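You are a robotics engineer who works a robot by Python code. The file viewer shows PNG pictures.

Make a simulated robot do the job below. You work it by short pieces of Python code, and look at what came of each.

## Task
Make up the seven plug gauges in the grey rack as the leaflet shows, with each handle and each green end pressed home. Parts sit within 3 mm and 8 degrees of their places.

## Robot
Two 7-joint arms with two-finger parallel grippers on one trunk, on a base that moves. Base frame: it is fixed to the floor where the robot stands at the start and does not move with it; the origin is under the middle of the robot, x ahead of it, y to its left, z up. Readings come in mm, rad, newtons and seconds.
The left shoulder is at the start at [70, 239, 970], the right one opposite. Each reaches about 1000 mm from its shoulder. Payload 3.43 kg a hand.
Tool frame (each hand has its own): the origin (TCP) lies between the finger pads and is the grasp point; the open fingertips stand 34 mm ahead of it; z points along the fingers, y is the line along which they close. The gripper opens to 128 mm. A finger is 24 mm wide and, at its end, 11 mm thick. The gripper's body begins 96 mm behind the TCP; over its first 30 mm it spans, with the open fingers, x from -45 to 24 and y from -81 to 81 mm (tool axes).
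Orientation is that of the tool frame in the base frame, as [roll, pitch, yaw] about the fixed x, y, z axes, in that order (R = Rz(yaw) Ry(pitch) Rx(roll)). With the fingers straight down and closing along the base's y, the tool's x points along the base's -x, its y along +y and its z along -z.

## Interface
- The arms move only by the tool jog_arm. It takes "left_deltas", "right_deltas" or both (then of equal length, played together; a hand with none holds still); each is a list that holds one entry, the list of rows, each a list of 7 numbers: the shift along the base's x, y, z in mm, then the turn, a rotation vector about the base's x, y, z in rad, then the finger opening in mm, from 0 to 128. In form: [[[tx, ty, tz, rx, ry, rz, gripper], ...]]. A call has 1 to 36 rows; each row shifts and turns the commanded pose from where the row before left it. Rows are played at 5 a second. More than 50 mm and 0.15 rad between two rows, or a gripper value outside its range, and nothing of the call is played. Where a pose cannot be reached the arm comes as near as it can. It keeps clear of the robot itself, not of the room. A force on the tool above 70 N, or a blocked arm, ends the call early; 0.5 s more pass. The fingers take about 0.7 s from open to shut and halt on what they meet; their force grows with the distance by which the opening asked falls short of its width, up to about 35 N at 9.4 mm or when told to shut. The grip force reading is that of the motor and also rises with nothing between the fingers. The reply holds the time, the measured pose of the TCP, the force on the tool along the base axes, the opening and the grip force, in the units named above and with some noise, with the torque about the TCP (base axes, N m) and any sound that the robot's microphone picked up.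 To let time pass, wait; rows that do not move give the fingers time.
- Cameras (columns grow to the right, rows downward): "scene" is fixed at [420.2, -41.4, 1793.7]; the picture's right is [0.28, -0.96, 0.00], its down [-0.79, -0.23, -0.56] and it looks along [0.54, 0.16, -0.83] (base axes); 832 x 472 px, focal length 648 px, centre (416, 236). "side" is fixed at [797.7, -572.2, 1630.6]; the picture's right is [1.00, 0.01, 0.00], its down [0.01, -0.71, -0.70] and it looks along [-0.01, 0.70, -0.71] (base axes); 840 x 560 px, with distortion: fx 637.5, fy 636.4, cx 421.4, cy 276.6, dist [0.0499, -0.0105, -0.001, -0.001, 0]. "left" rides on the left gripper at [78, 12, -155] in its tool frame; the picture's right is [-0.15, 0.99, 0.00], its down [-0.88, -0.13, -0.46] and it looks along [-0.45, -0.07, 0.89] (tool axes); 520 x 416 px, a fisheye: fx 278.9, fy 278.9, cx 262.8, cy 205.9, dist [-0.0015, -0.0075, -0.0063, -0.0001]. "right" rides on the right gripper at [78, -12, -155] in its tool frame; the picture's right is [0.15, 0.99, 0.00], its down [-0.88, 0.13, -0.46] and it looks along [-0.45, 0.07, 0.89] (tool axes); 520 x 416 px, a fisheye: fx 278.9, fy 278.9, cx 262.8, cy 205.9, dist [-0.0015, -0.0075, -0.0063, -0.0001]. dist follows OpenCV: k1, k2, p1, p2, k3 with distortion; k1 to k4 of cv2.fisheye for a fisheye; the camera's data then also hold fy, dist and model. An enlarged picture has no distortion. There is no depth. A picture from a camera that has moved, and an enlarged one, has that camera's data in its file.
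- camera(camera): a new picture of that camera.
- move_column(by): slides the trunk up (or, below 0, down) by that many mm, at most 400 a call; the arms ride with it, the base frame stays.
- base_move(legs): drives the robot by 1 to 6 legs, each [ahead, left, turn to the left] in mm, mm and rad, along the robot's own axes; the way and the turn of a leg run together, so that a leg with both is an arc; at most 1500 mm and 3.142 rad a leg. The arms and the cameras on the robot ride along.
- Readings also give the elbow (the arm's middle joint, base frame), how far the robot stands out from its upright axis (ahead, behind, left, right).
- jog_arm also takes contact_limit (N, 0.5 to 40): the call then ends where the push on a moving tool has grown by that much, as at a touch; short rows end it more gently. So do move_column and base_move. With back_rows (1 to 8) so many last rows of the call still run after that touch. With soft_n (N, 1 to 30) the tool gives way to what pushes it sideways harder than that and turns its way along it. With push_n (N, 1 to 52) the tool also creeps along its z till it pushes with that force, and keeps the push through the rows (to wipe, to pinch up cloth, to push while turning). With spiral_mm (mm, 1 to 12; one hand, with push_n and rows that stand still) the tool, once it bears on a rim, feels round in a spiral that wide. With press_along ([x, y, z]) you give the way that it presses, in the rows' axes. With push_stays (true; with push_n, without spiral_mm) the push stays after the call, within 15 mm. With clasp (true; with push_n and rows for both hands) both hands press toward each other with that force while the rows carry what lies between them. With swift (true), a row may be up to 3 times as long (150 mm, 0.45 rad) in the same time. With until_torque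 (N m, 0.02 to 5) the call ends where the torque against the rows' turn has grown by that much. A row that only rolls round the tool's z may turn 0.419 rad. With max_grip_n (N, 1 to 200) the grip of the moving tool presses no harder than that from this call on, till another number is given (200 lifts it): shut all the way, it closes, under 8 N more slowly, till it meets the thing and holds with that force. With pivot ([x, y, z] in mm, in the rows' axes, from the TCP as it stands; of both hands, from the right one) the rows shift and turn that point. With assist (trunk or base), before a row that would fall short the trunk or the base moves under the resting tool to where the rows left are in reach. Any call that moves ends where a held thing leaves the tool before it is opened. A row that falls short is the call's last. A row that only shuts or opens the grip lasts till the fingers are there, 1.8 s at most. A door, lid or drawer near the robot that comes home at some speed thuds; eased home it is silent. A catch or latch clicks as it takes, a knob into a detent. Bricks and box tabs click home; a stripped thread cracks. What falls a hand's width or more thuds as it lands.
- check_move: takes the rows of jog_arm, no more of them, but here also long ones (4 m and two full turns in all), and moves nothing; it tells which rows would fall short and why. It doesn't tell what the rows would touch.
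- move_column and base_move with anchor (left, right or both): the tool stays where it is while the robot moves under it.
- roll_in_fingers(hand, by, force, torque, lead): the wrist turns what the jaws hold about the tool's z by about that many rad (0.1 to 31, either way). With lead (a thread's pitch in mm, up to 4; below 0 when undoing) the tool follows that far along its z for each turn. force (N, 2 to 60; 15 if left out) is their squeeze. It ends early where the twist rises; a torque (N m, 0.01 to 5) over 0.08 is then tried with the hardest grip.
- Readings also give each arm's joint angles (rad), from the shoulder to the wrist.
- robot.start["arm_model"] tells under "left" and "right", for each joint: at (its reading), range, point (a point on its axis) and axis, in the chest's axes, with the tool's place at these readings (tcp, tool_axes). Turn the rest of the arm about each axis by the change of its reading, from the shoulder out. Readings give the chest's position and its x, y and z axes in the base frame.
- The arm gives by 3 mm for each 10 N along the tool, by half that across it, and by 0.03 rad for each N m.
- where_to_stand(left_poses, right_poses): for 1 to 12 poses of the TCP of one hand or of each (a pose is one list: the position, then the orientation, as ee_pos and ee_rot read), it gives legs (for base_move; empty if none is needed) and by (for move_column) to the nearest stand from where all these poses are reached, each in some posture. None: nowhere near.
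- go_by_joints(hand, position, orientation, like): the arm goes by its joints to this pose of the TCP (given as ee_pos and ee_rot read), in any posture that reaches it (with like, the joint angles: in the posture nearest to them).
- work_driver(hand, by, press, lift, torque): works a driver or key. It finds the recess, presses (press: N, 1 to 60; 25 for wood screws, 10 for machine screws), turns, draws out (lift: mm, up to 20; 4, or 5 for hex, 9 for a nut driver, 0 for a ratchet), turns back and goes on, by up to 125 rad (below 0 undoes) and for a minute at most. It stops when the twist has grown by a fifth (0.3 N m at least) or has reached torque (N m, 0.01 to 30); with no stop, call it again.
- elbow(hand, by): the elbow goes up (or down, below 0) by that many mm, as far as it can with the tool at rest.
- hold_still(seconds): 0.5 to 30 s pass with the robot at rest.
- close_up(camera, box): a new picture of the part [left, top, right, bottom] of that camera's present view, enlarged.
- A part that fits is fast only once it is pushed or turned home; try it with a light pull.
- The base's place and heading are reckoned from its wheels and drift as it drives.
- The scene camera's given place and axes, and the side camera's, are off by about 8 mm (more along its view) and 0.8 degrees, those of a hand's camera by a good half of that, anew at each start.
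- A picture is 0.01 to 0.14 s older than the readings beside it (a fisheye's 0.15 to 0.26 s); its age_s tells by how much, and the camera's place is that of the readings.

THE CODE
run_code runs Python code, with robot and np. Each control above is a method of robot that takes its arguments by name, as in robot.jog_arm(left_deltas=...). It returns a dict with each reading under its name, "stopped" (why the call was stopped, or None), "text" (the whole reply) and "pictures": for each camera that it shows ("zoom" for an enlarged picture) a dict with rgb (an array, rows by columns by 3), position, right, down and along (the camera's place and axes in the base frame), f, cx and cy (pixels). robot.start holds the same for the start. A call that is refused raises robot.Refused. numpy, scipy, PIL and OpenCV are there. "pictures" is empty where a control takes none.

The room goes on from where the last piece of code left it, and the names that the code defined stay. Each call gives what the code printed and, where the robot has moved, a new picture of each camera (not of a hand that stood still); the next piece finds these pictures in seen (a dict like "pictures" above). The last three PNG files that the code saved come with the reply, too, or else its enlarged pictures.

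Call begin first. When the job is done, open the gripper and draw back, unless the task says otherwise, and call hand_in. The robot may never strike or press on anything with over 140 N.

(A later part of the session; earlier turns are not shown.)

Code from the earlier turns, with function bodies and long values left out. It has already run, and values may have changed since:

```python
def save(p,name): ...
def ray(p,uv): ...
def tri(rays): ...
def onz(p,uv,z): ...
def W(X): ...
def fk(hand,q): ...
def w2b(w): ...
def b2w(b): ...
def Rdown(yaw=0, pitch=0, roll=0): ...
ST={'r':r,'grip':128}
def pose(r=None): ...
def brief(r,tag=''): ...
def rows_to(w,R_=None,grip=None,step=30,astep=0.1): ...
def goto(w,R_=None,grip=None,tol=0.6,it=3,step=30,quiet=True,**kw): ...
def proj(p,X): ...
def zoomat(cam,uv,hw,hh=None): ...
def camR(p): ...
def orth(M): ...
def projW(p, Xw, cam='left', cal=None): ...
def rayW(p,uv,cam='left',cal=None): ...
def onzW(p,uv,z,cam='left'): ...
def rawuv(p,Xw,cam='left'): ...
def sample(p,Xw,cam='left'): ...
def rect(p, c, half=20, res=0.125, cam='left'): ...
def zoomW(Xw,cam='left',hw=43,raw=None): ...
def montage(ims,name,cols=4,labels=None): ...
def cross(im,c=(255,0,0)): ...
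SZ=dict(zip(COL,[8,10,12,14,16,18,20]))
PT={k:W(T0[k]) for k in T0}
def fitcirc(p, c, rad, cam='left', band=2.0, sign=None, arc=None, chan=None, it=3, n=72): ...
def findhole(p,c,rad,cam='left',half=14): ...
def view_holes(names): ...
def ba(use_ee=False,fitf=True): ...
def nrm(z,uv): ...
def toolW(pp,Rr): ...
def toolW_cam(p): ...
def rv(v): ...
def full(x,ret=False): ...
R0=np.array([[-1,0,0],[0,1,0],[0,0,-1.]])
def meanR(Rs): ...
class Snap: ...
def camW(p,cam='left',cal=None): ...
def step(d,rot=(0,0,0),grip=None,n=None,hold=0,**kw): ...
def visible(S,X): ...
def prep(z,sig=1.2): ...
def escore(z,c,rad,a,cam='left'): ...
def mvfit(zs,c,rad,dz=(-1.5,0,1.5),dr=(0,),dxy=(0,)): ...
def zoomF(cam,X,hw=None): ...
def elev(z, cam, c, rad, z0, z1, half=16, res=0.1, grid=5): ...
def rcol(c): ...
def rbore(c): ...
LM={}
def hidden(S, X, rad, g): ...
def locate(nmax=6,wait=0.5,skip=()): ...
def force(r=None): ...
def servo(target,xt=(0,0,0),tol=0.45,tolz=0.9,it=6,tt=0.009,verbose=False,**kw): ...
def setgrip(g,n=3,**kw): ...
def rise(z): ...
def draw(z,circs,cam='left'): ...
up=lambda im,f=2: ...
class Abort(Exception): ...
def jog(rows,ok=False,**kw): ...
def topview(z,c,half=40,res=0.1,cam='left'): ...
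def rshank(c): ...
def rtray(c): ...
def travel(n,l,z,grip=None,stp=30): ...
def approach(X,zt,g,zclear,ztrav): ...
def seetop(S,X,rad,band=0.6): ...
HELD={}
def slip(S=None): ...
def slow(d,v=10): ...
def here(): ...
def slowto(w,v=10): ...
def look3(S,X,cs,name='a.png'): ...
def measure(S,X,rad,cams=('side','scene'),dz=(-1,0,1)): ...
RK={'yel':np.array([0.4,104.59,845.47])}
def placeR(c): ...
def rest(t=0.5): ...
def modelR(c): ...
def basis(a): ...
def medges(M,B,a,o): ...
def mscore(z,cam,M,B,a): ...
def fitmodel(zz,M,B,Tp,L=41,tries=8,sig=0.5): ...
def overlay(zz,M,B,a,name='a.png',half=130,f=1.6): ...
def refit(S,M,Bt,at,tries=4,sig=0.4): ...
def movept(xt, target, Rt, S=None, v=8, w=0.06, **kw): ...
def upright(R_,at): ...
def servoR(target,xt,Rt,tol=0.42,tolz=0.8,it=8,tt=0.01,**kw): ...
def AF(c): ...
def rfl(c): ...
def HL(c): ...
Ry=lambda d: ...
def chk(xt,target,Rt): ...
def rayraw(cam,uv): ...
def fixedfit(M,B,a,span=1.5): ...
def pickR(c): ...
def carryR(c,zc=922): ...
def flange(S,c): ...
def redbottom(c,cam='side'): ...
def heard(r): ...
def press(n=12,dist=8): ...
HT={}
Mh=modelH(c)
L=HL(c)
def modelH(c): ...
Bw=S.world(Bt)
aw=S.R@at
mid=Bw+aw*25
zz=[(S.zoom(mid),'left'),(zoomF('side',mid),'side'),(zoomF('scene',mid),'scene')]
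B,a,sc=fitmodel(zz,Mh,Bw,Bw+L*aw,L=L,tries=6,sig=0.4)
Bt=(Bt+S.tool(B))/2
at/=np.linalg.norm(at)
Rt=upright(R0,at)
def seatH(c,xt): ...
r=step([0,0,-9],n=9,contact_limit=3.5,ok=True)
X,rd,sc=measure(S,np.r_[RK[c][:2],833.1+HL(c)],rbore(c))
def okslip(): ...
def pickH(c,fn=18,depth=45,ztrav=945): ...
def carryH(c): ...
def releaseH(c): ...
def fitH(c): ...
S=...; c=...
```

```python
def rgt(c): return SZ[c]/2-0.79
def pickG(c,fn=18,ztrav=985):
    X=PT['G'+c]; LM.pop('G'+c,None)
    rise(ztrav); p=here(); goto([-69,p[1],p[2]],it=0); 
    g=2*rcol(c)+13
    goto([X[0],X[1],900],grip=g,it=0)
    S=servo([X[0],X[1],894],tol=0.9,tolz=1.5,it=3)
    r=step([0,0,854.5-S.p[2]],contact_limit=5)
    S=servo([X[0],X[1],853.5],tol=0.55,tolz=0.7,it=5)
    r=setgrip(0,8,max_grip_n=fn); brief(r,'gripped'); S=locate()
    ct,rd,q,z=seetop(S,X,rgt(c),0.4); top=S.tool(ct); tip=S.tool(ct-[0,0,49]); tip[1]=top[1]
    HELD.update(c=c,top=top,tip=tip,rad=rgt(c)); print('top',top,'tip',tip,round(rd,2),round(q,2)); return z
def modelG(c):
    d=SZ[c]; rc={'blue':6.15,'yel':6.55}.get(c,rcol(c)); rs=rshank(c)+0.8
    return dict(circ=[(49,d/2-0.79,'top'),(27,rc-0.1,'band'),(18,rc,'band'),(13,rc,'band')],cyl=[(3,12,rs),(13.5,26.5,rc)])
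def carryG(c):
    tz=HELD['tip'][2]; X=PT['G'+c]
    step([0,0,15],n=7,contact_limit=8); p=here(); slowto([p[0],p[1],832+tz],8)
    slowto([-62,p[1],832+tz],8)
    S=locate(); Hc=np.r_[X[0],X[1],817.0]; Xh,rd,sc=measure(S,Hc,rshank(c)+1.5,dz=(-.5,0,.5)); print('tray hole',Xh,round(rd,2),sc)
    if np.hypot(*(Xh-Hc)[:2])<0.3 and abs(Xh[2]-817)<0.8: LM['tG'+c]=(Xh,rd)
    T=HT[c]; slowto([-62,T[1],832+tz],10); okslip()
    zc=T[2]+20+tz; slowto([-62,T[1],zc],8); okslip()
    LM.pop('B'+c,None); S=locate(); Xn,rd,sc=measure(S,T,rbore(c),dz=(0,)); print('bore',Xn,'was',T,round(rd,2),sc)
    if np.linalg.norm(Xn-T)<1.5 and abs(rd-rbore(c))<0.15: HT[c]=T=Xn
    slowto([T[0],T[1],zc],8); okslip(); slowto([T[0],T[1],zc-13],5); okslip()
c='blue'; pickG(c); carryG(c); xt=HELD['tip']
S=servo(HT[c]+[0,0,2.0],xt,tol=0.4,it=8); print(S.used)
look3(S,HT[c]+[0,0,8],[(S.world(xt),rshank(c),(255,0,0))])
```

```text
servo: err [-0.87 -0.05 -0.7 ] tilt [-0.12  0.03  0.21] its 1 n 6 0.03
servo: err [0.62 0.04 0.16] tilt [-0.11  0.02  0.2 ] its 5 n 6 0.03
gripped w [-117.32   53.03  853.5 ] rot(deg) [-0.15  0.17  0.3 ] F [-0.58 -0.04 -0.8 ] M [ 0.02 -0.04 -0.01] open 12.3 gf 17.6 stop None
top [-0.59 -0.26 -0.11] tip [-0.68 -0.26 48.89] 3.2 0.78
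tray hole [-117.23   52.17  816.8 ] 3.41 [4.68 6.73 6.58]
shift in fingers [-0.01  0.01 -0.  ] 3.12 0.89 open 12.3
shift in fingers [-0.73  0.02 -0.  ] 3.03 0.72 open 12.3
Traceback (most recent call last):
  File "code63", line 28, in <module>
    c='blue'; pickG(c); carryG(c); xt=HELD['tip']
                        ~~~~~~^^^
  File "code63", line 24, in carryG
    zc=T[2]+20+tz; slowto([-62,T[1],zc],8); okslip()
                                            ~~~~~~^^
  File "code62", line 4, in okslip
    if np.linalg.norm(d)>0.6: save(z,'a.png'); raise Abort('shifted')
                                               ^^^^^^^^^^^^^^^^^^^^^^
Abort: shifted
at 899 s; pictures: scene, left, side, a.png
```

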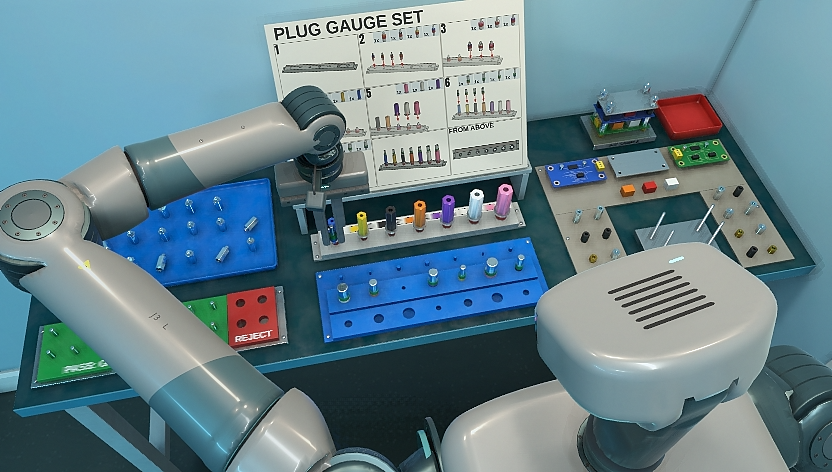

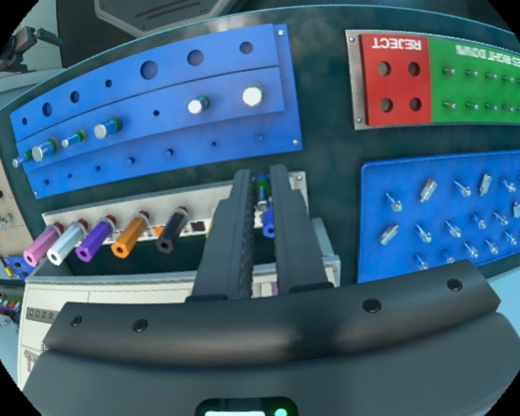

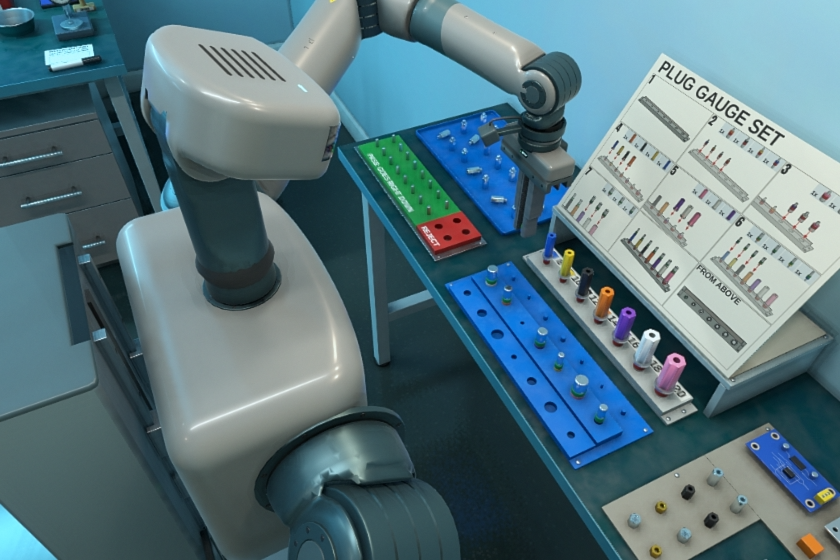

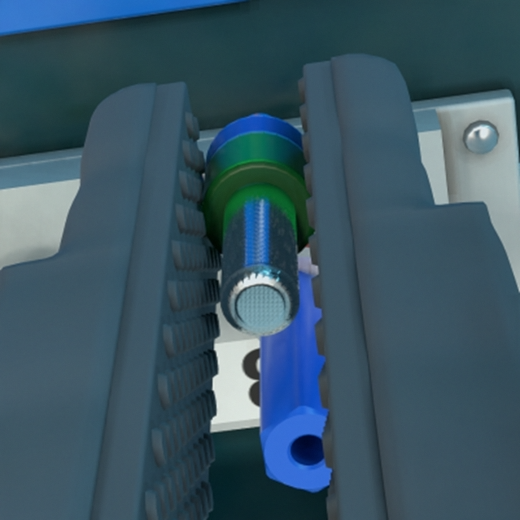

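```python
def slipG(S=None):
    c=HELD['c']; S=S or Snap(); M=modelG(c); Bt=HELD['tip']; at=HELD['top']-Bt; at/=np.linalg.norm(at)
    z=S.zoom(S.world(HELD['top'])-[0,0,14]); aw=S.R@at
    f=lambda x:-mscore(z,'left',M,S.world(Bt+[x[0],x[1],0]),aw)
    g=np.arange(-1.5,1.51,0.15); best=min([(a,b) for a in g for b in (-.3,-.15,0,.15,.3)],key=f)
    print('outline shift',np.array(best),'score',round(-f(best),2),'open',ST['r']['left_opening']); return np.r_[best,0],z,-f(best)
S=locate(); d,z,sc=slipG(S)
Bw=S.world(HELD['tip']); aw=S.R@((HELD['top']-HELD['tip'])/49); mid=Bw+aw*20
zz=[(S.zoom(mid),'left'),(zoomF('side',mid),'side'),(zoomF('scene',mid),'scene')]
B,a,sc=fitmodel(zz,modelG(c),Bw,Bw+49*aw,L=49,tries=4,sig=0.4); print(S.tool(B),S.tool(B+49*a),HELD,sc); overlay(zz,modelG(c),B,a)
```

```text
outline shift [0.15 0.  ] score 3.03 open 12.3
[ 0.19 -0.12 47.94] [-0.19 -0.19 -1.06] {'c': 'blue', 'top': array([-0.59, -0.26, -0.11]), 'tip': array([-0.68, -0.26, 48.89]), 'rad': 3.21} 3.059969249215939
at 899 s; pictures: scene, side, a.png
```

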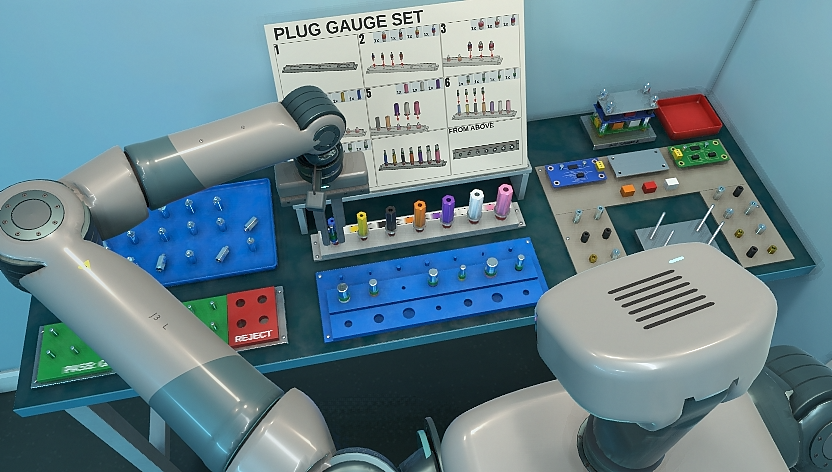

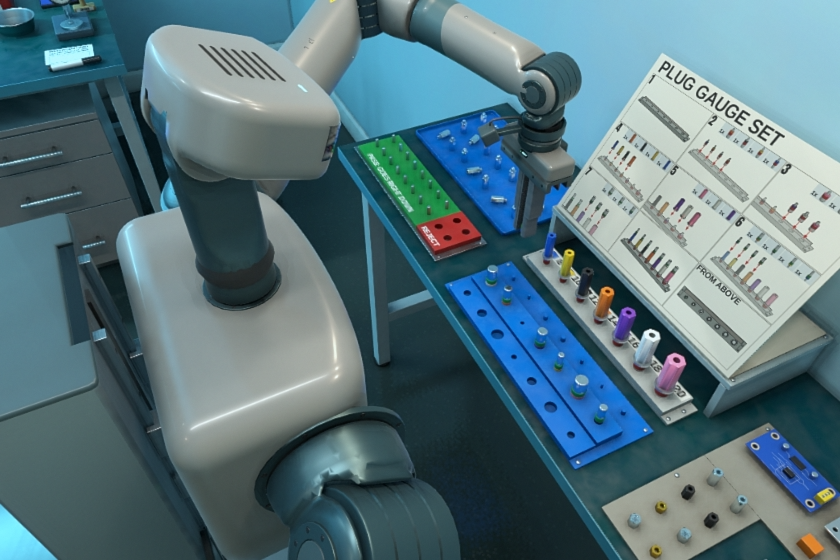

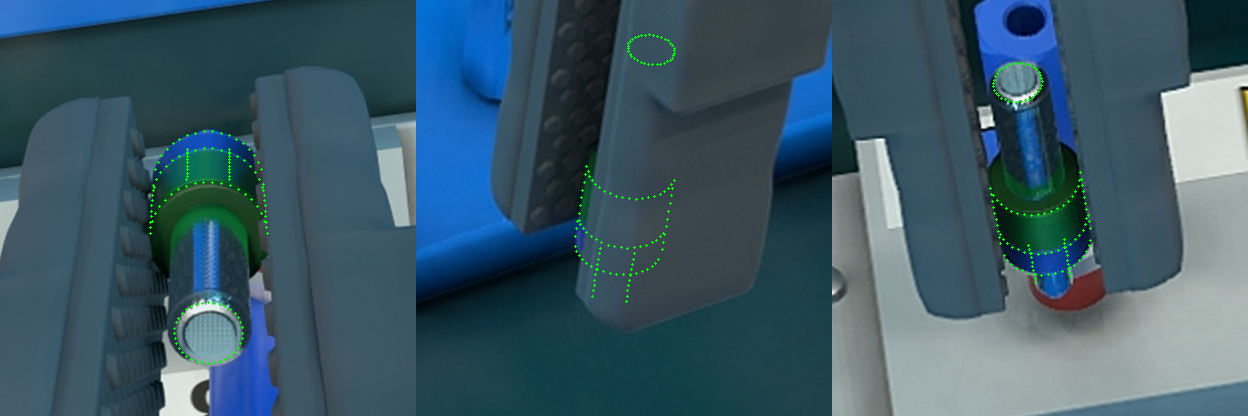

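```python
def okG():
    rest(); d,z,sc=slipG()
    if np.linalg.norm(d-HELD.get('d0',0))>0.5 or sc<0.72*HELD.get('sc0',3): save(z,'a.png'); raise Abort('shifted')
def overG(c):
    tz=HELD['tip'][2]; T=HT[c]; zc=T[2]+20+tz
    LM.pop('B'+c,None)
    slowto([T[0],T[1],zc],8); okG(); slowto([T[0],T[1],zc-13],5); okG()
def rebore(c):
    T=HT[c]; LM.pop('B'+c,None); S=locate(); Xn,rd,sc=measure(S,T,rbore(c),dz=(0,)); print('bore',Xn,'was',T,round(rd,2),sc)
    if np.linalg.norm(Xn-T)<1.5 and abs(rd-rbore(c))<0.15: HT[c]=Xn
rebore(c); overG(c); xt=HELD['tip']+[0.15,0,0]
S=servo(HT[c]+[0,0,2.0],xt,tol=0.4,it=8); print(S.used)
look3(S,HT[c]+[0,0,8],[(S.world(xt),rshank(c),(255,0,0))])
```

```text
bore [ -0.47 156.1  885.01] was [ -0.59 156.24 885.14] 2.73 [5.45 6.5  6.5 ]
outline shift [0.15 0.  ] score 3.08 open 12.3
outline shift [-0.  0.] score 2.93 open 12.3
servo: err [-0.09  0.22 -0.38] tilt [-0.06  0.05  0.28] its 7 n 6 0.04
['Byel', 'Bblack', 'Gwhite', 'Gorange', 'Borange', 'tGblue']
at 912 s; pictures: scene, left, side, a.png
```

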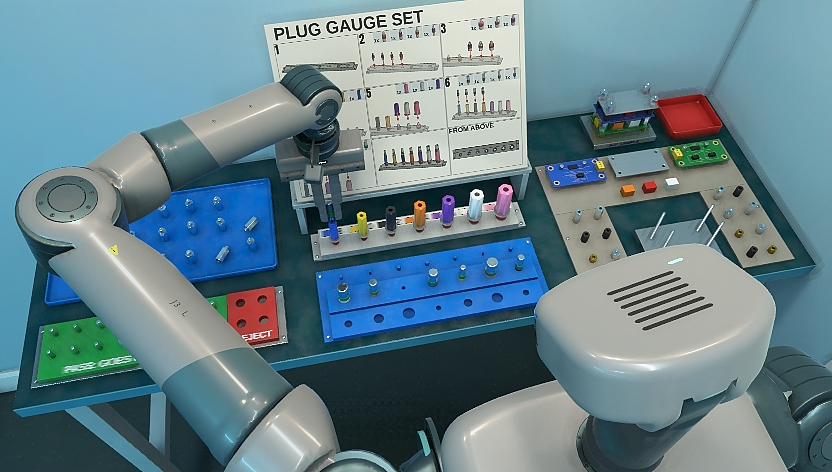

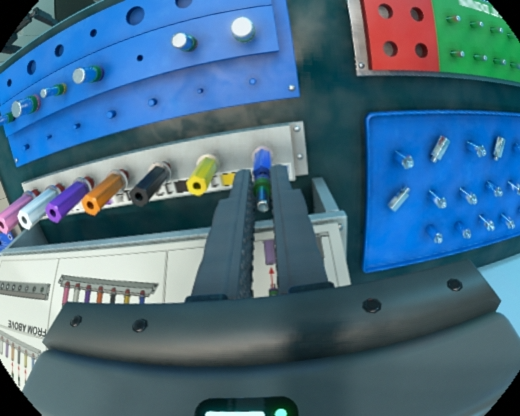

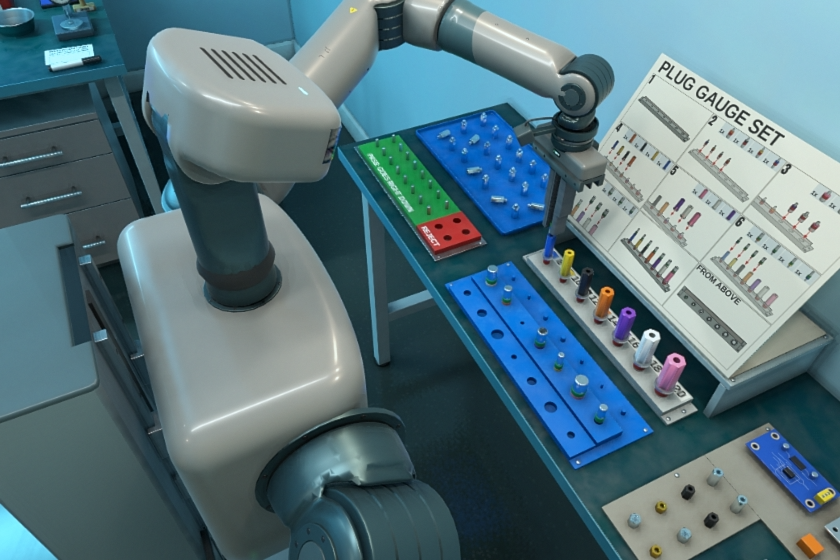

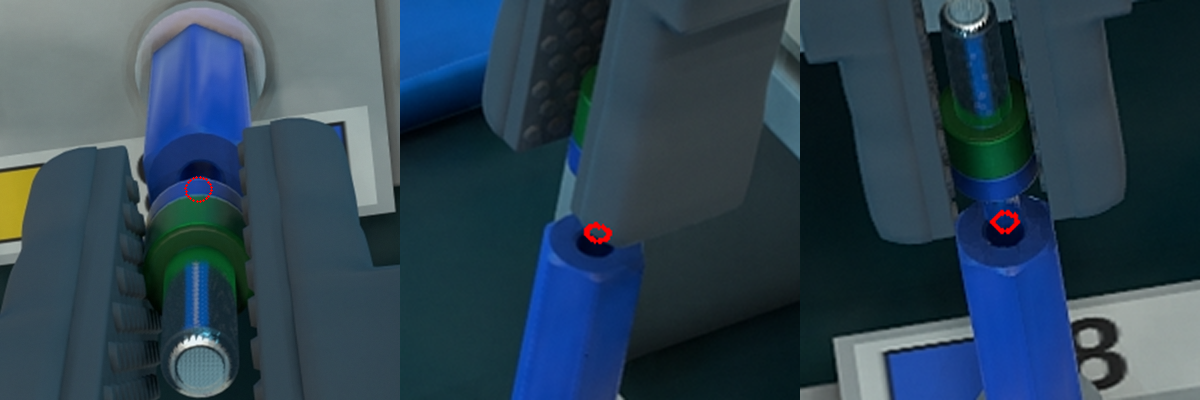

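```python
GT={}
def seatG(c,xt):
    rb0=redbottom(c); T=HT[c]
    r=step([0,0,-21],n=21,contact_limit=6,ok=True); snapped=heard(r)
    S=locate(); b=S.world(xt); print('depth',round(T[2]-b[2],2),b,force(),'snap',snapped)
    if T[2]-b[2]<10: look3(S,T+[0,0,5],[]); raise Abort('green end not down')
    r=press(9); snapped=snapped or heard(r)
    if not snapped: look3(S,T+[0,0,5],[]); raise Abort('no snap')
    r=step([0,0,4.5],n=5,contact_limit=6,ok=True); rest(); rb=redbottom(c); print('pull test: red bottom',rb0,'->',rb,force())
    if rb is None or rb<rb0+1.8: look3(S,T+[0,0,5],[]); raise Abort('gauge did not follow')
def releaseG(c):
    r=step([0,0,-9],n=9,contact_limit=3.5,ok=True); assert r['stopped']
    rest(); print('set down, red bottom',redbottom(c))
    setgrip(2*rcol(c)+13,5); step([0,0,42]); step([0,0,985-here()[2]],grip=56)
    S=locate(); X,rd,sc=measure(S,HT[c]+[0,0,36.3],rgt(c)); print(c,'green top',X,'above handle',round(X[2]-HT[c][2],2),round(rd,2),sc)
    GT[c]=X; LM['T'+c]=(X,rd); return S
seatG(c,xt); S=releaseG(c); look3(S,HT[c]+[0,0,12],[])
```

```text
depth 8.13 [  0.02 156.74 876.88] [-0.4   0.09  0.7 ] snap None
Traceback (most recent call last):
  File "code66", line 18, in <module>
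    seatG(c,xt); S=releaseG(c); look3(S,HT[c]+[0,0,12],[])
    ~~~~~^^^^^^
  File "code66", line 7, in seatG
    if T[2]-b[2]<10: look3(S,T+[0,0,5],[]); raise Abort('green end not down')
                                            ^^^^^^^^^^^^^^^^^^^^^^^^^^^^^^^^^
Abort: green end not down
at 916 s; pictures: scene, left, side, a.png
```

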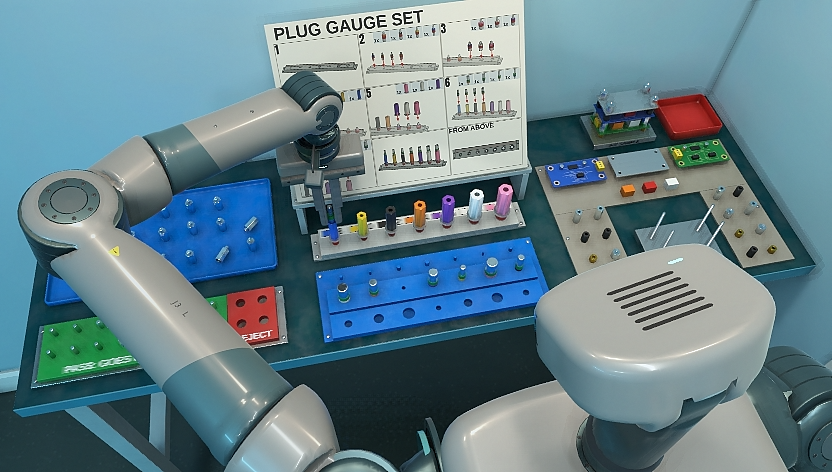

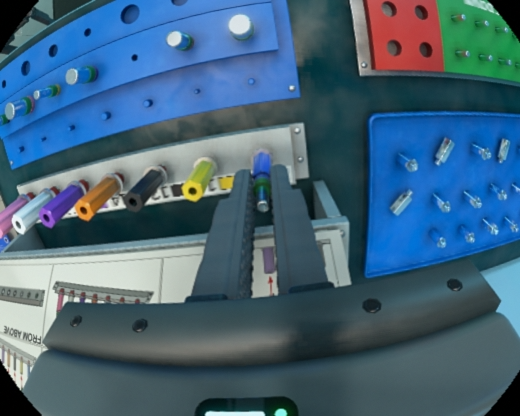

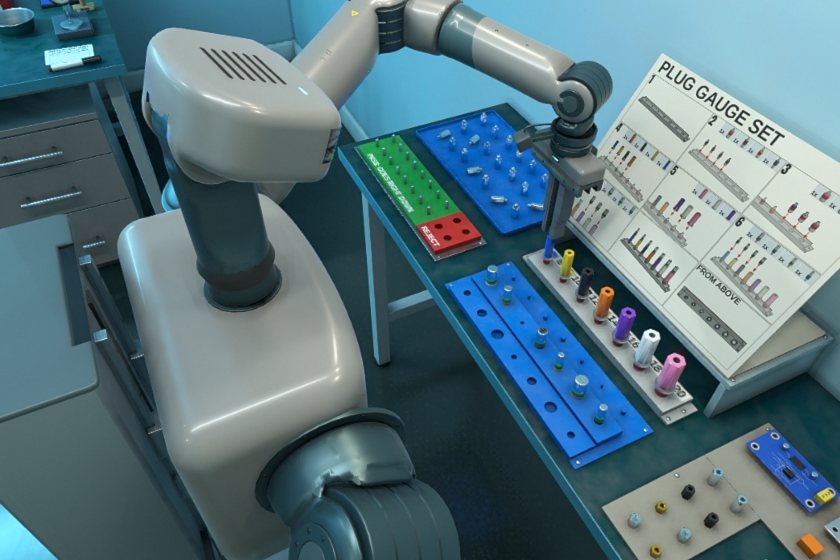

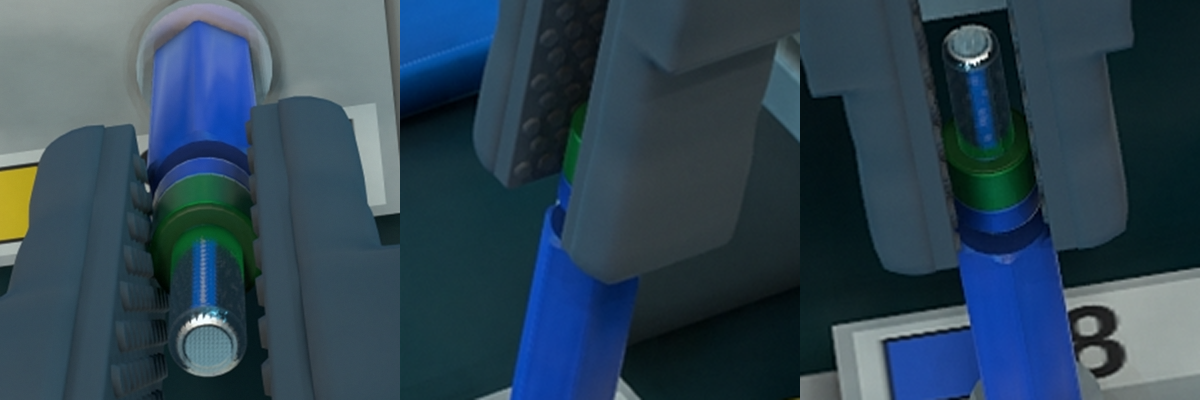

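```python
r=step([0,0,-11],n=11,contact_limit=12,ok=True); print(r['stopped'])
S=locate(); b=S.world(xt); print('depth',round(HT[c][2]-b[2],2),b,force(),'snap',heard(r)); slipG(S)
look3(S,HT[c]+[0,0,5],[])
```

```text
SOUND heard snap
None
depth 13.31 [ -0.11 155.22 871.7 ] [ 0.54  0.85 11.7 ] snap snap
outline shift [-0.  0.] score 2.84 open 12.3
at 919 s; pictures: scene, left, side, a.png
```

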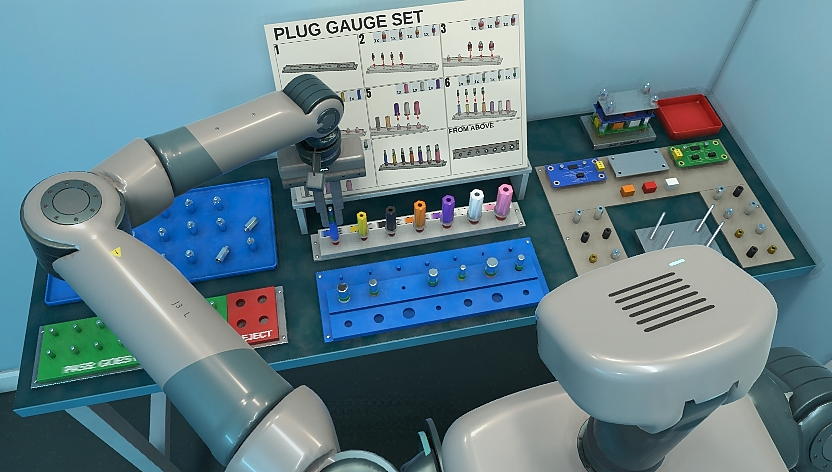

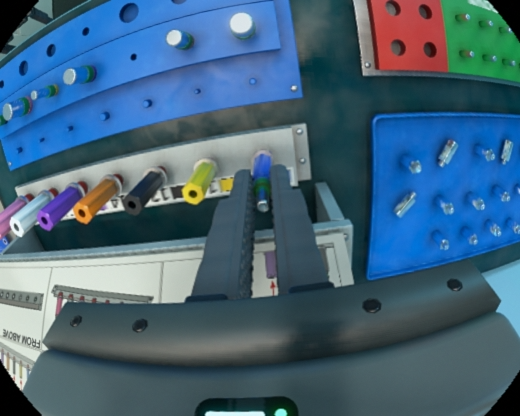

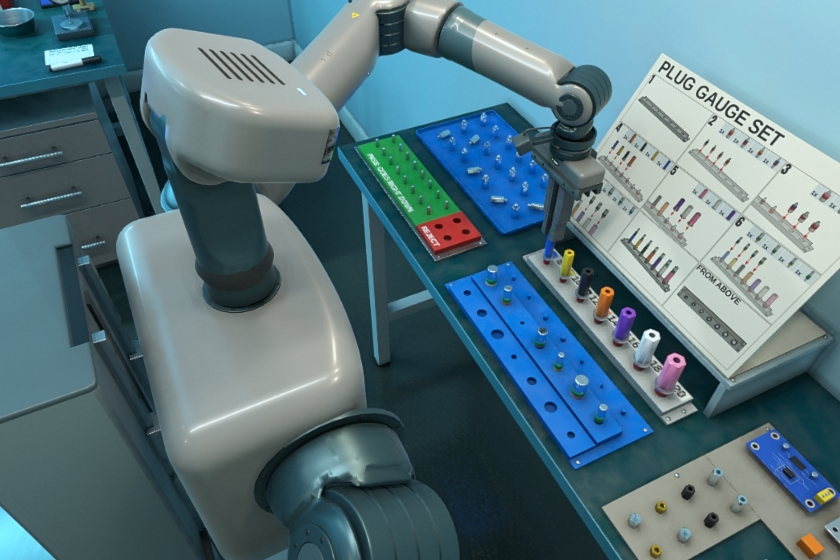

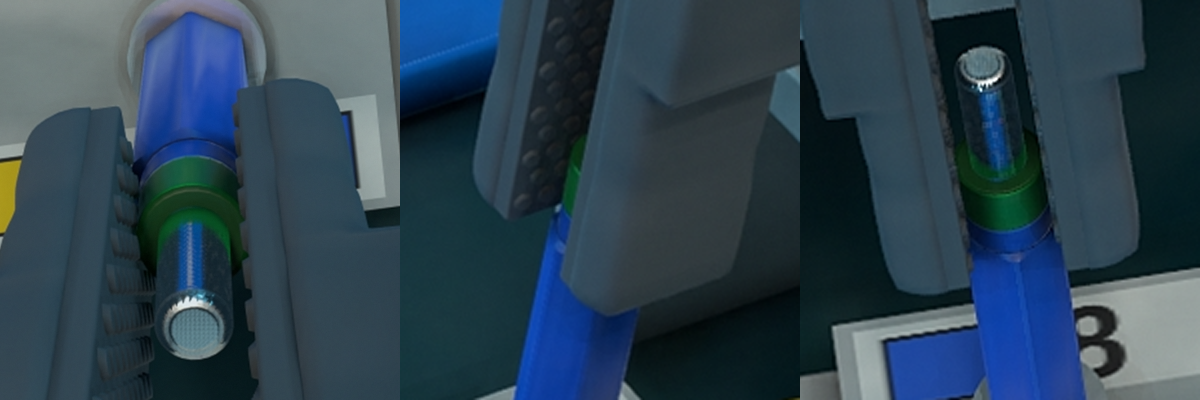

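```python
def pulltest(c,rb0):
    f=force()[2]; r=step([0,0,4.5+max(0,f)*0.42],n=6); rest(); rb=redbottom(c); print('pull test: red bottom',rb0,'->',rb,force())
    if rb is None or rb<rb0+1.8: look3(Snap(),HT[c]+[0,0,5],[]); raise Abort('gauge did not follow')
pulltest(c,redbottom(c)); S=releaseG(c); look3(S,HT[c]+[0,0,12],[])
```

```text
pull test: red bottom 818.5 -> 824.0 [ 0.27 -0.81 -0.9 ]
set down, red bottom 818.9
blue green top [  0.18 156.3  920.7 ] above handle 35.69 3.53 [5.21 4.64 6.45]
at 928 s; pictures: scene, left, side, a.png
```

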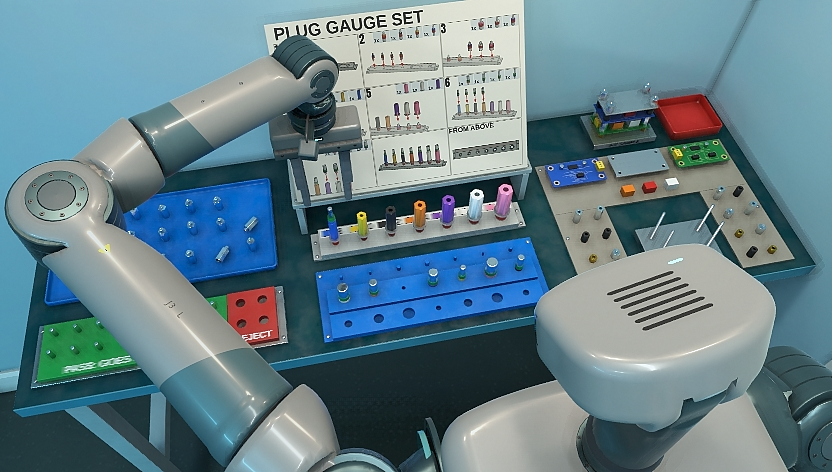

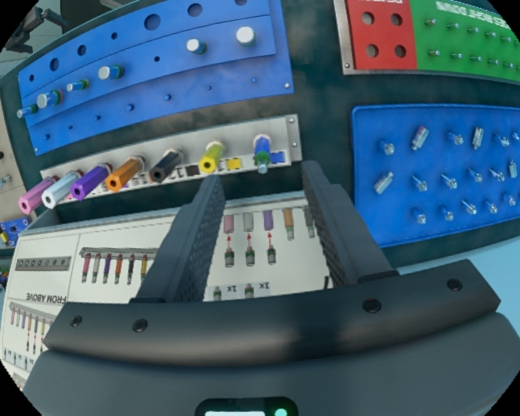

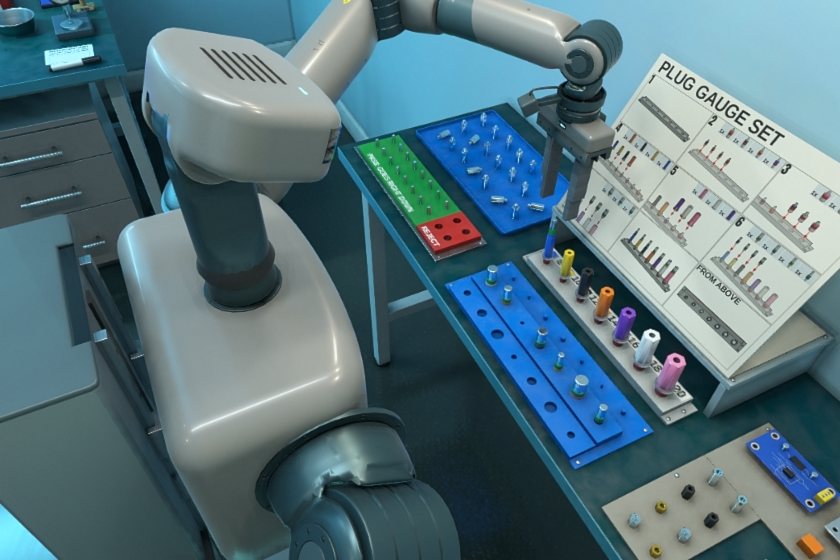

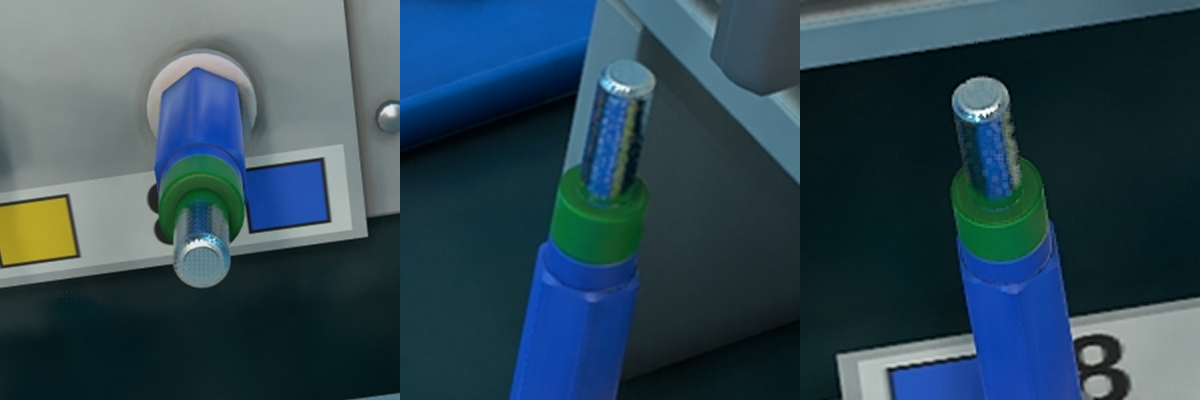

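```python
LM.pop('Tblue',None)
def carryG(c):
    tz=HELD['tip'][2]; X=PT['G'+c]
    step([0,0,15],n=7,contact_limit=8); rest(); d,z,sc=slipG(); HELD['d0']=d; HELD['sc0']=sc
    if np.linalg.norm(d)>0.9: save(z,'a.png'); raise Abort('odd hold')
    p=here(); slowto([p[0],p[1],832+tz],8)
    slowto([-62,p[1],832+tz],8)
    S=locate(); Hc=np.r_[X[0],X[1],816.8]; Xh,rd,sc=measure(S,Hc,3.41+(SZ[c]-8)*0.2,dz=(0,)); print('tray hole',Xh,round(rd,2),sc)
    if np.hypot(*(Xh-Hc)[:2])<0.3 and abs(Xh[2]-816.8)<0.6: LM['tG'+c]=(Xh,rd)
    T=HT[c]; slowto([-62,T[1],832+tz],10); okG()
    zc=T[2]+20+tz; slowto([-62,T[1],zc],8); okG(); rebore(c)
def seatG(c,xt):
    rb0=redbottom(c); T=HT[c]
    r=step([0,0,-21],n=21,contact_limit=6,ok=True); snapped=heard(r)
    S=locate(); b=S.world(xt); dep=T[2]-b[2]; print('depth',round(dep,2),b,force(),'snap',snapped)
    if dep<3.5: look3(S,T+[0,0,5],[]); raise Abort('green end on the rim')
    r=step([0,0,-(13.2-dep)-5.5],n=11,contact_limit=12 if not snapped else 9,ok=True); snapped=snapped or heard(r)
    S=locate(); b=S.world(xt); dep=T[2]-b[2]; print('pressed: depth',round(dep,2),force(),'snap',snapped)
    if not snapped or dep<12: look3(S,T+[0,0,5],[]); raise Abort('no snap')
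    pulltest(c,rb0)
def doG(c):
    pickG(c); carryG(c); overG(c); xt=HELD['tip']+HELD['d0']*0.5
    S=servo(HT[c]+[0,0,2.0],xt,tol=0.42,it=9); print(S.used)
    seatG(c,xt); S=releaseG(c); LM.pop('T'+c,None); return S
for c in ('yel','black','orange'): S=doG(c)
save(zoomF('side',PT['horange']+[0,0,50],hw=130),'a.png')
```

```text
servo: err [0.3  0.61 0.96] tilt [-0.25  0.27 -0.15] its 1 n 6 0.03
servo: err [-0.03  0.13  0.17] tilt [-0.24  0.27 -0.14] its 2 n 6 0.02
gripped w [-116.86  -52.61  852.5 ] rot(deg) [-0.15  0.34 -0.22] F [ 0.72 -0.14  0.8 ] M [0.   0.02 0.02] open 12.2 gf 17.5 stop None
top [-0.37 -0.2   0.86] tip [-0.57 -0.2  49.86] 4.1 0.79
outline shift [-0.  0.] score 3.46 open 12.2
tray hole [-117.24  -52.1   816.82] 3.81 [4.45 6.43 6.43]
outline shift [-0.  0.] score 3.84 open 12.2
outline shift [-0.  0.] score 3.39 open 12.2
bore [ -0.12 103.76 887.08] was [  0.02 104.04 886.84] 3.1 [5.31 7.56 6.72]
outline shift [-0.  0.] score 2.87 open 12.2
outline shift [0.15 0.  ] score 3.0 open 12.2
servo: err [ 0.    0.05 -0.02] tilt [-0.04  0.14 -0.09] its 2 n 6 0.05
['Bblack', 'Borange', 'Gorange', 'Gwhite', 'tGblue', 'Bpurple']
depth 8.14 [ -0.28 102.7  878.94] [-0.27  0.58 -0.3 ] snap None
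SOUND heard snap
pressed: depth 13.42 [-0.72 -0.53 11.5 ] snap snap
pull test: red bottom 819.5 -> 822.3 [-0.58  1.52 -0.9 ]
set down, red bottom 819.2
yel green top [  0.62 104.45 922.96] above handle 35.88 4.09 [5.21 5.33 5.65]
servo: err [ 0.19 -0.49  0.26] tilt [-0.   -0.1   0.05] its 1 n 6 0.06
servo: err [ 0.11 -0.15 -0.5 ] tilt [-0.02 -0.01  0.03] its 1 n 6 0.04
gripped w [-117.34 -155.87  854.7 ] rot(deg) [ 0.03 -0.46  0.01] F [0.14 1.61 0.1 ] M [-0.01  0.    0.  ] open 13.4 gf 16.8 stop None
top [-0.51  0.7   1.13] tip [-0.12  0.7  50.13] 5.02 0.71
outline shift [-0.15 -0.3 ] score 2.99 open 13.4
tray hole [-117.21 -156.27  816.81] 4.22 [4.26 6.34 6.38]
outline shift [-0.15 -0.3 ] score 2.74 open 13.4
outline shift [-0.15 -0.3 ] score 2.99 open 13.4
bore [  0.19  52.18 889.17] was [  0.27  52.48 888.97] 3.5 [4.05 4.89 1.06]
outline shift [-0.15 -0.3 ] score 2.65 open 13.4
outline shift [-0.15 -0.3 ] score 2.74 open 13.4
servo: err [ 0.21 -0.08  0.02] tilt [ 0.04 -0.41  0.02] its 1 n 6 0.07
['Borange', 'Bpurple', 'Gpurple', 'Gorange', 'tGblue', 'Bwhite']
depth 7.34 [  0.11  52.11 881.83] [1.34 0.44 0.4 ] snap None
SOUND heard snap
pressed: depth 13.12 [-0.89  0.9  10.3 ] snap snap
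pull test: red bottom 820.2 -> 823.1 [ 0.23  0.89 -1.4 ]
set down, red bottom 820.0
black green top [  1.14  52.72 924.92] above handle 35.75 5.08 [5.   4.89 5.35]
servo: err [-0.04 -0.3   0.02] tilt [0.1  0.06 0.08] its 1 n 6 0.03
servo: err [0.12 0.53 0.24] tilt [0.1  0.05 0.09] its 2 n 6 0.03
gripped w [-116.28  103.25  854.1 ] rot(deg) [0.03 0.17 0.01] F [ 0.76  0.4  -0.6 ] M [ 0.01  0.03 -0.01] open 15.1 gf 15.1 stop None
top [-0.23 -0.18  0.27] tip [-0.36 -0.18 49.27] 6.21 0.62
outline shift [-0.  0.] score 3.51 open 15.1
tray hole [-117.14  104.36  816.57] 4.61 [4.42 6.44 6.24]
outline shift [-0.  0.] score 3.67 open 15.1
outline shift [-0.15  0.  ] score 3.34 open 15.1
bore [ -0.33  -0.23 891.01] was [ -0.3   -0.11 890.9 ] 3.94 [6.85 6.89 0.78]
outline shift [-0.  0.] score 3.18 open 15.1
outline shift [-0.  0.] score 3.15 open 15.1
servo: err [ 0.12 -0.07  0.2 ] tilt [ 0.25 -0.22  0.16] its 7 n 6 0.05
['Bpurple', 'Bwhite', 'Gpurple', 'tGblue', 'tGyel', 'Bpink']
depth 7.47 [  0.08  -0.26 883.54] [-0.13  0.4  -1.4 ] snap None
SOUND heard snap
pressed: depth 12.74 [-0.8   0.41  8.2 ] snap snap
pull test: red bottom 819.3 -> 822.1 [-0.49  0.14 -0.4 ]
set down, red bottom 819.7
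orange green top [  0.43   0.5  926.8 ] above handle 35.79 6.56 [5.23 5.   5.5 ]
at 1082 s; pictures: scene, left, side, a.png
```

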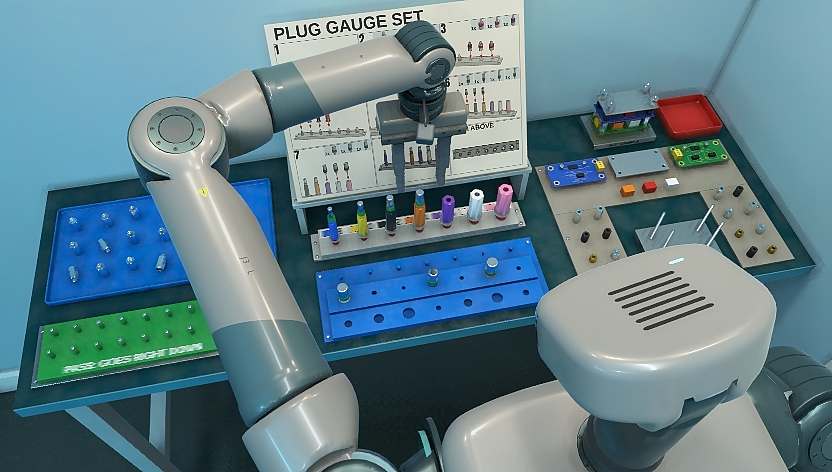

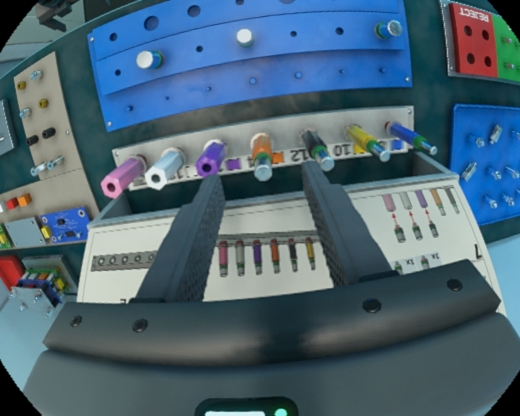

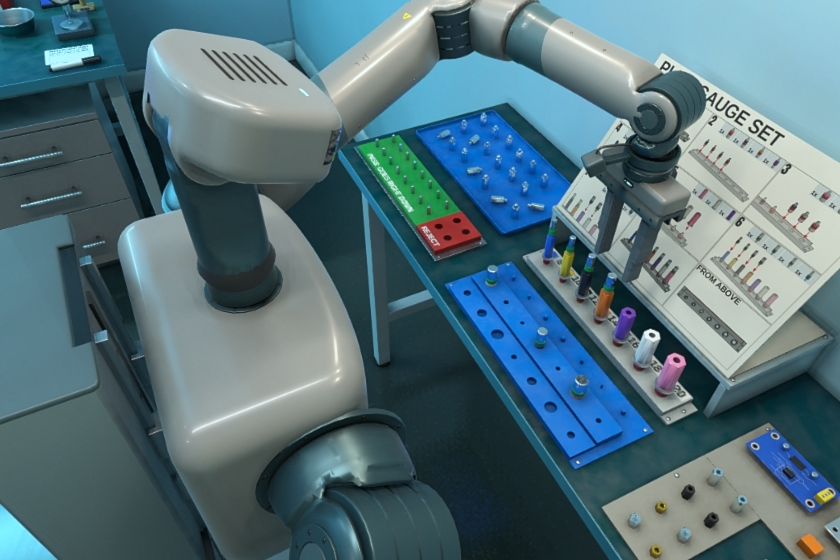

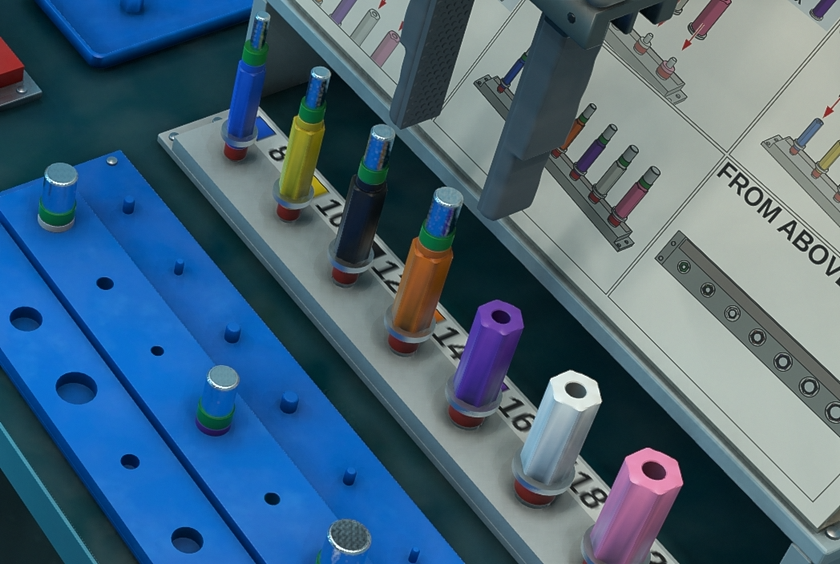

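```python
_pickG=pickG
def pickG(c,fn=20,ztrav=985):
    z=_pickG(c,fn,ztrav)
    for k in ('top','tip'): HELD[k][1]=np.clip(HELD[k][1],-0.3,0.05)
    return z
for c in ('purple','white'): S=doG(c)
c='pink'; pickG(c); carryG(c); overG(c); xt=HELD['tip']+HELD['d0']*0.5
S=servo(HT[c]+[0,0,2.0],xt,tol=0.42,it=9); print(S.used,S.p0-S.p)
Bw,sc,zz=fixedfit(modelG(c),S.world(xt),S.R@((HELD['top']-HELD['tip'])/49),span=0.75); print('fixed cameras:',Bw-HT[c],sc)
look3(S,HT[c]+[0,0,8],[(S.world(xt),rshank(c),(255,0,0))])
```

```text
servo: err [ 0.48 -0.22 -0.84] tilt [0.11 0.36 0.16] its 1 n 6 0.03
servo: err [ 0.16  0.19 -0.47] tilt [0.04 0.37 0.17] its 0 n 6 0.03
gripped w [-118.28   -0.59  854.3 ] rot(deg) [0.15 0.11 0.24] F [-0.04  0.13 -0.2 ] M [0.01 0.   0.01] open 17.4 gf 20.1 stop None
top [-0.21  0.86  1.06] tip [-0.26  0.86 50.06] 7.23 0.57
outline shift [-0.3  -0.15] score 3.38 open 17.4
tray hole [-117.25    0.16  816.79] 5.03 [4.19 6.31 6.1 ]
outline shift [-0.15 -0.15] score 2.96 open 17.4
outline shift [-0.45 -0.3 ] score 3.31 open 17.4
bore [ -0.31 -51.78 892.87] was [ -0.35 -51.77 892.88] 4.36 [6.53 6.29 0.66]
outline shift [-0.3  -0.15] score 3.13 open 17.4
outline shift [-0.3  -0.15] score 3.15 open 17.4
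servo: err [-0.26 -0.04  0.01] tilt [ 0.11 -0.03  0.21] its 1 n 6 0.05
['Bwhite', 'Bpink', 'Gpink', 'tGyel', 'tGpurple', 'tGblue']
depth 6.79 [  0.09 -52.53 886.08] [-0.4   0.09 -0.8 ] snap None
SOUND heard snap
pressed: depth 12.48 [-1.07  0.76 11.4 ] snap snap
pull test: red bottom 819.5 -> 822.4 [ 0.58 -0.4  -2.4 ]
set down, red bottom 819.8
purple green top [  0.22 -52.37 930.1 ] above handle 37.23 7.2 [4.5  4.44 4.42]
servo: err [0.36 0.82 0.06] tilt [0.16 0.17 0.26] its 1 n 6 0.04
servo: err [ 0.42 -0.34 -0.09] tilt [0.18 0.15 0.28] its 2 n 6 0.05
gripped w [-117.2   156.92  854.  ] rot(deg) [0.03 0.46 0.24] F [-0.31  0.72  0.4 ] M [-0.03  0.01  0.02] open 19.4 gf 21.2 stop None
top [-0.56  0.    0.53] tip [-0.9   0.   49.53] 8.14 0.76
outline shift [-0.   -0.15] score 3.84 open 19.4
tray hole [-117.21  156.43  816.76] 5.42 [4.36 6.55 6.16]
outline shift [-0.   -0.15] score 3.43 open 19.4
outline shift [-0.15 -0.3 ] score 3.45 open 19.4
bore [   0.5  -103.93  894.91] was [   0.48 -103.86  894.98] 4.75 [7.6  8.04 2.74]
outline shift [-0.   -0.15] score 3.06 open 19.4
outline shift [-0.15 -0.3 ] score 3.26 open 19.4
servo: err [ 0.14  0.03 -0.32] tilt [0.04 0.04 0.18] its 3 n 6 0.06
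['Bpink', 'Gpink', 'tGyel', 'tGblack', 'tGpurple', 'tGblue']
depth 6.94 [   0.03 -102.92  887.97] [ 0.27 -0.81 -1.5 ] snap None
SOUND heard snap
pressed: depth 12.46 [-0.13  0.18  0.3 ] snap snap
pull test: red bottom 820.5 -> 825.3 [ 0.13 -0.63 -1.6 ]
set down, red bottom 820.6
white green top [   1.25 -103.82  931.02] above handle 36.11 8.1 [5.33 4.52 4.19]
servo: err [-0.31  0.    0.12] tilt [0.22 0.09 0.08] its 2 n 6 0.04
servo: err [ 0.25  0.04 -0.49] tilt [0.24 0.05 0.07] its 1 n 6 0.05
gripped w [-117.41 -103.63  854.8 ] rot(deg) [-0.03 -0.    0.01] F [-0.22  0.9   0.6 ] M [ 0.05 -0.    0.01] open 21.2 gf 20.9 stop None
top [-0.39  0.88  1.22] tip [-0.45  0.88 50.22] 9.1 0.61
outline shift [ 0.15 -0.3 ] score 3.67 open 21.2
tray hole [-117.15 -104.13  816.68] 5.84 [4.21 6.06 6.05]
outline shift [ 0.15 -0.15] score 3.66 open 21.2
outline shift [ 0.15 -0.3 ] score 3.73 open 21.2
bore [   0.07 -156.36  896.88] was [  -0.13 -156.31  897.01] 5.17 [6.72 7.31 3.54]
outline shift [ 0.15 -0.15] score 3.33 open 21.2
outline shift [ 0.15 -0.3 ] score 3.4 open 21.2
servo: err [ 0.3  -0.25  0.85] tilt [-0.05 -0.23  0.09] its 2 n 6 0.08
['tGblack', 'tGpink', 'tGyel', 'tGpurple', 'tGblue', 'tGorange'] [ 0.44 -0.35  0.81]
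fixed cameras: [-0.53  0.21  1.02] 2.796096447748865
at 1213 s; pictures: scene, left, side, a.png
```

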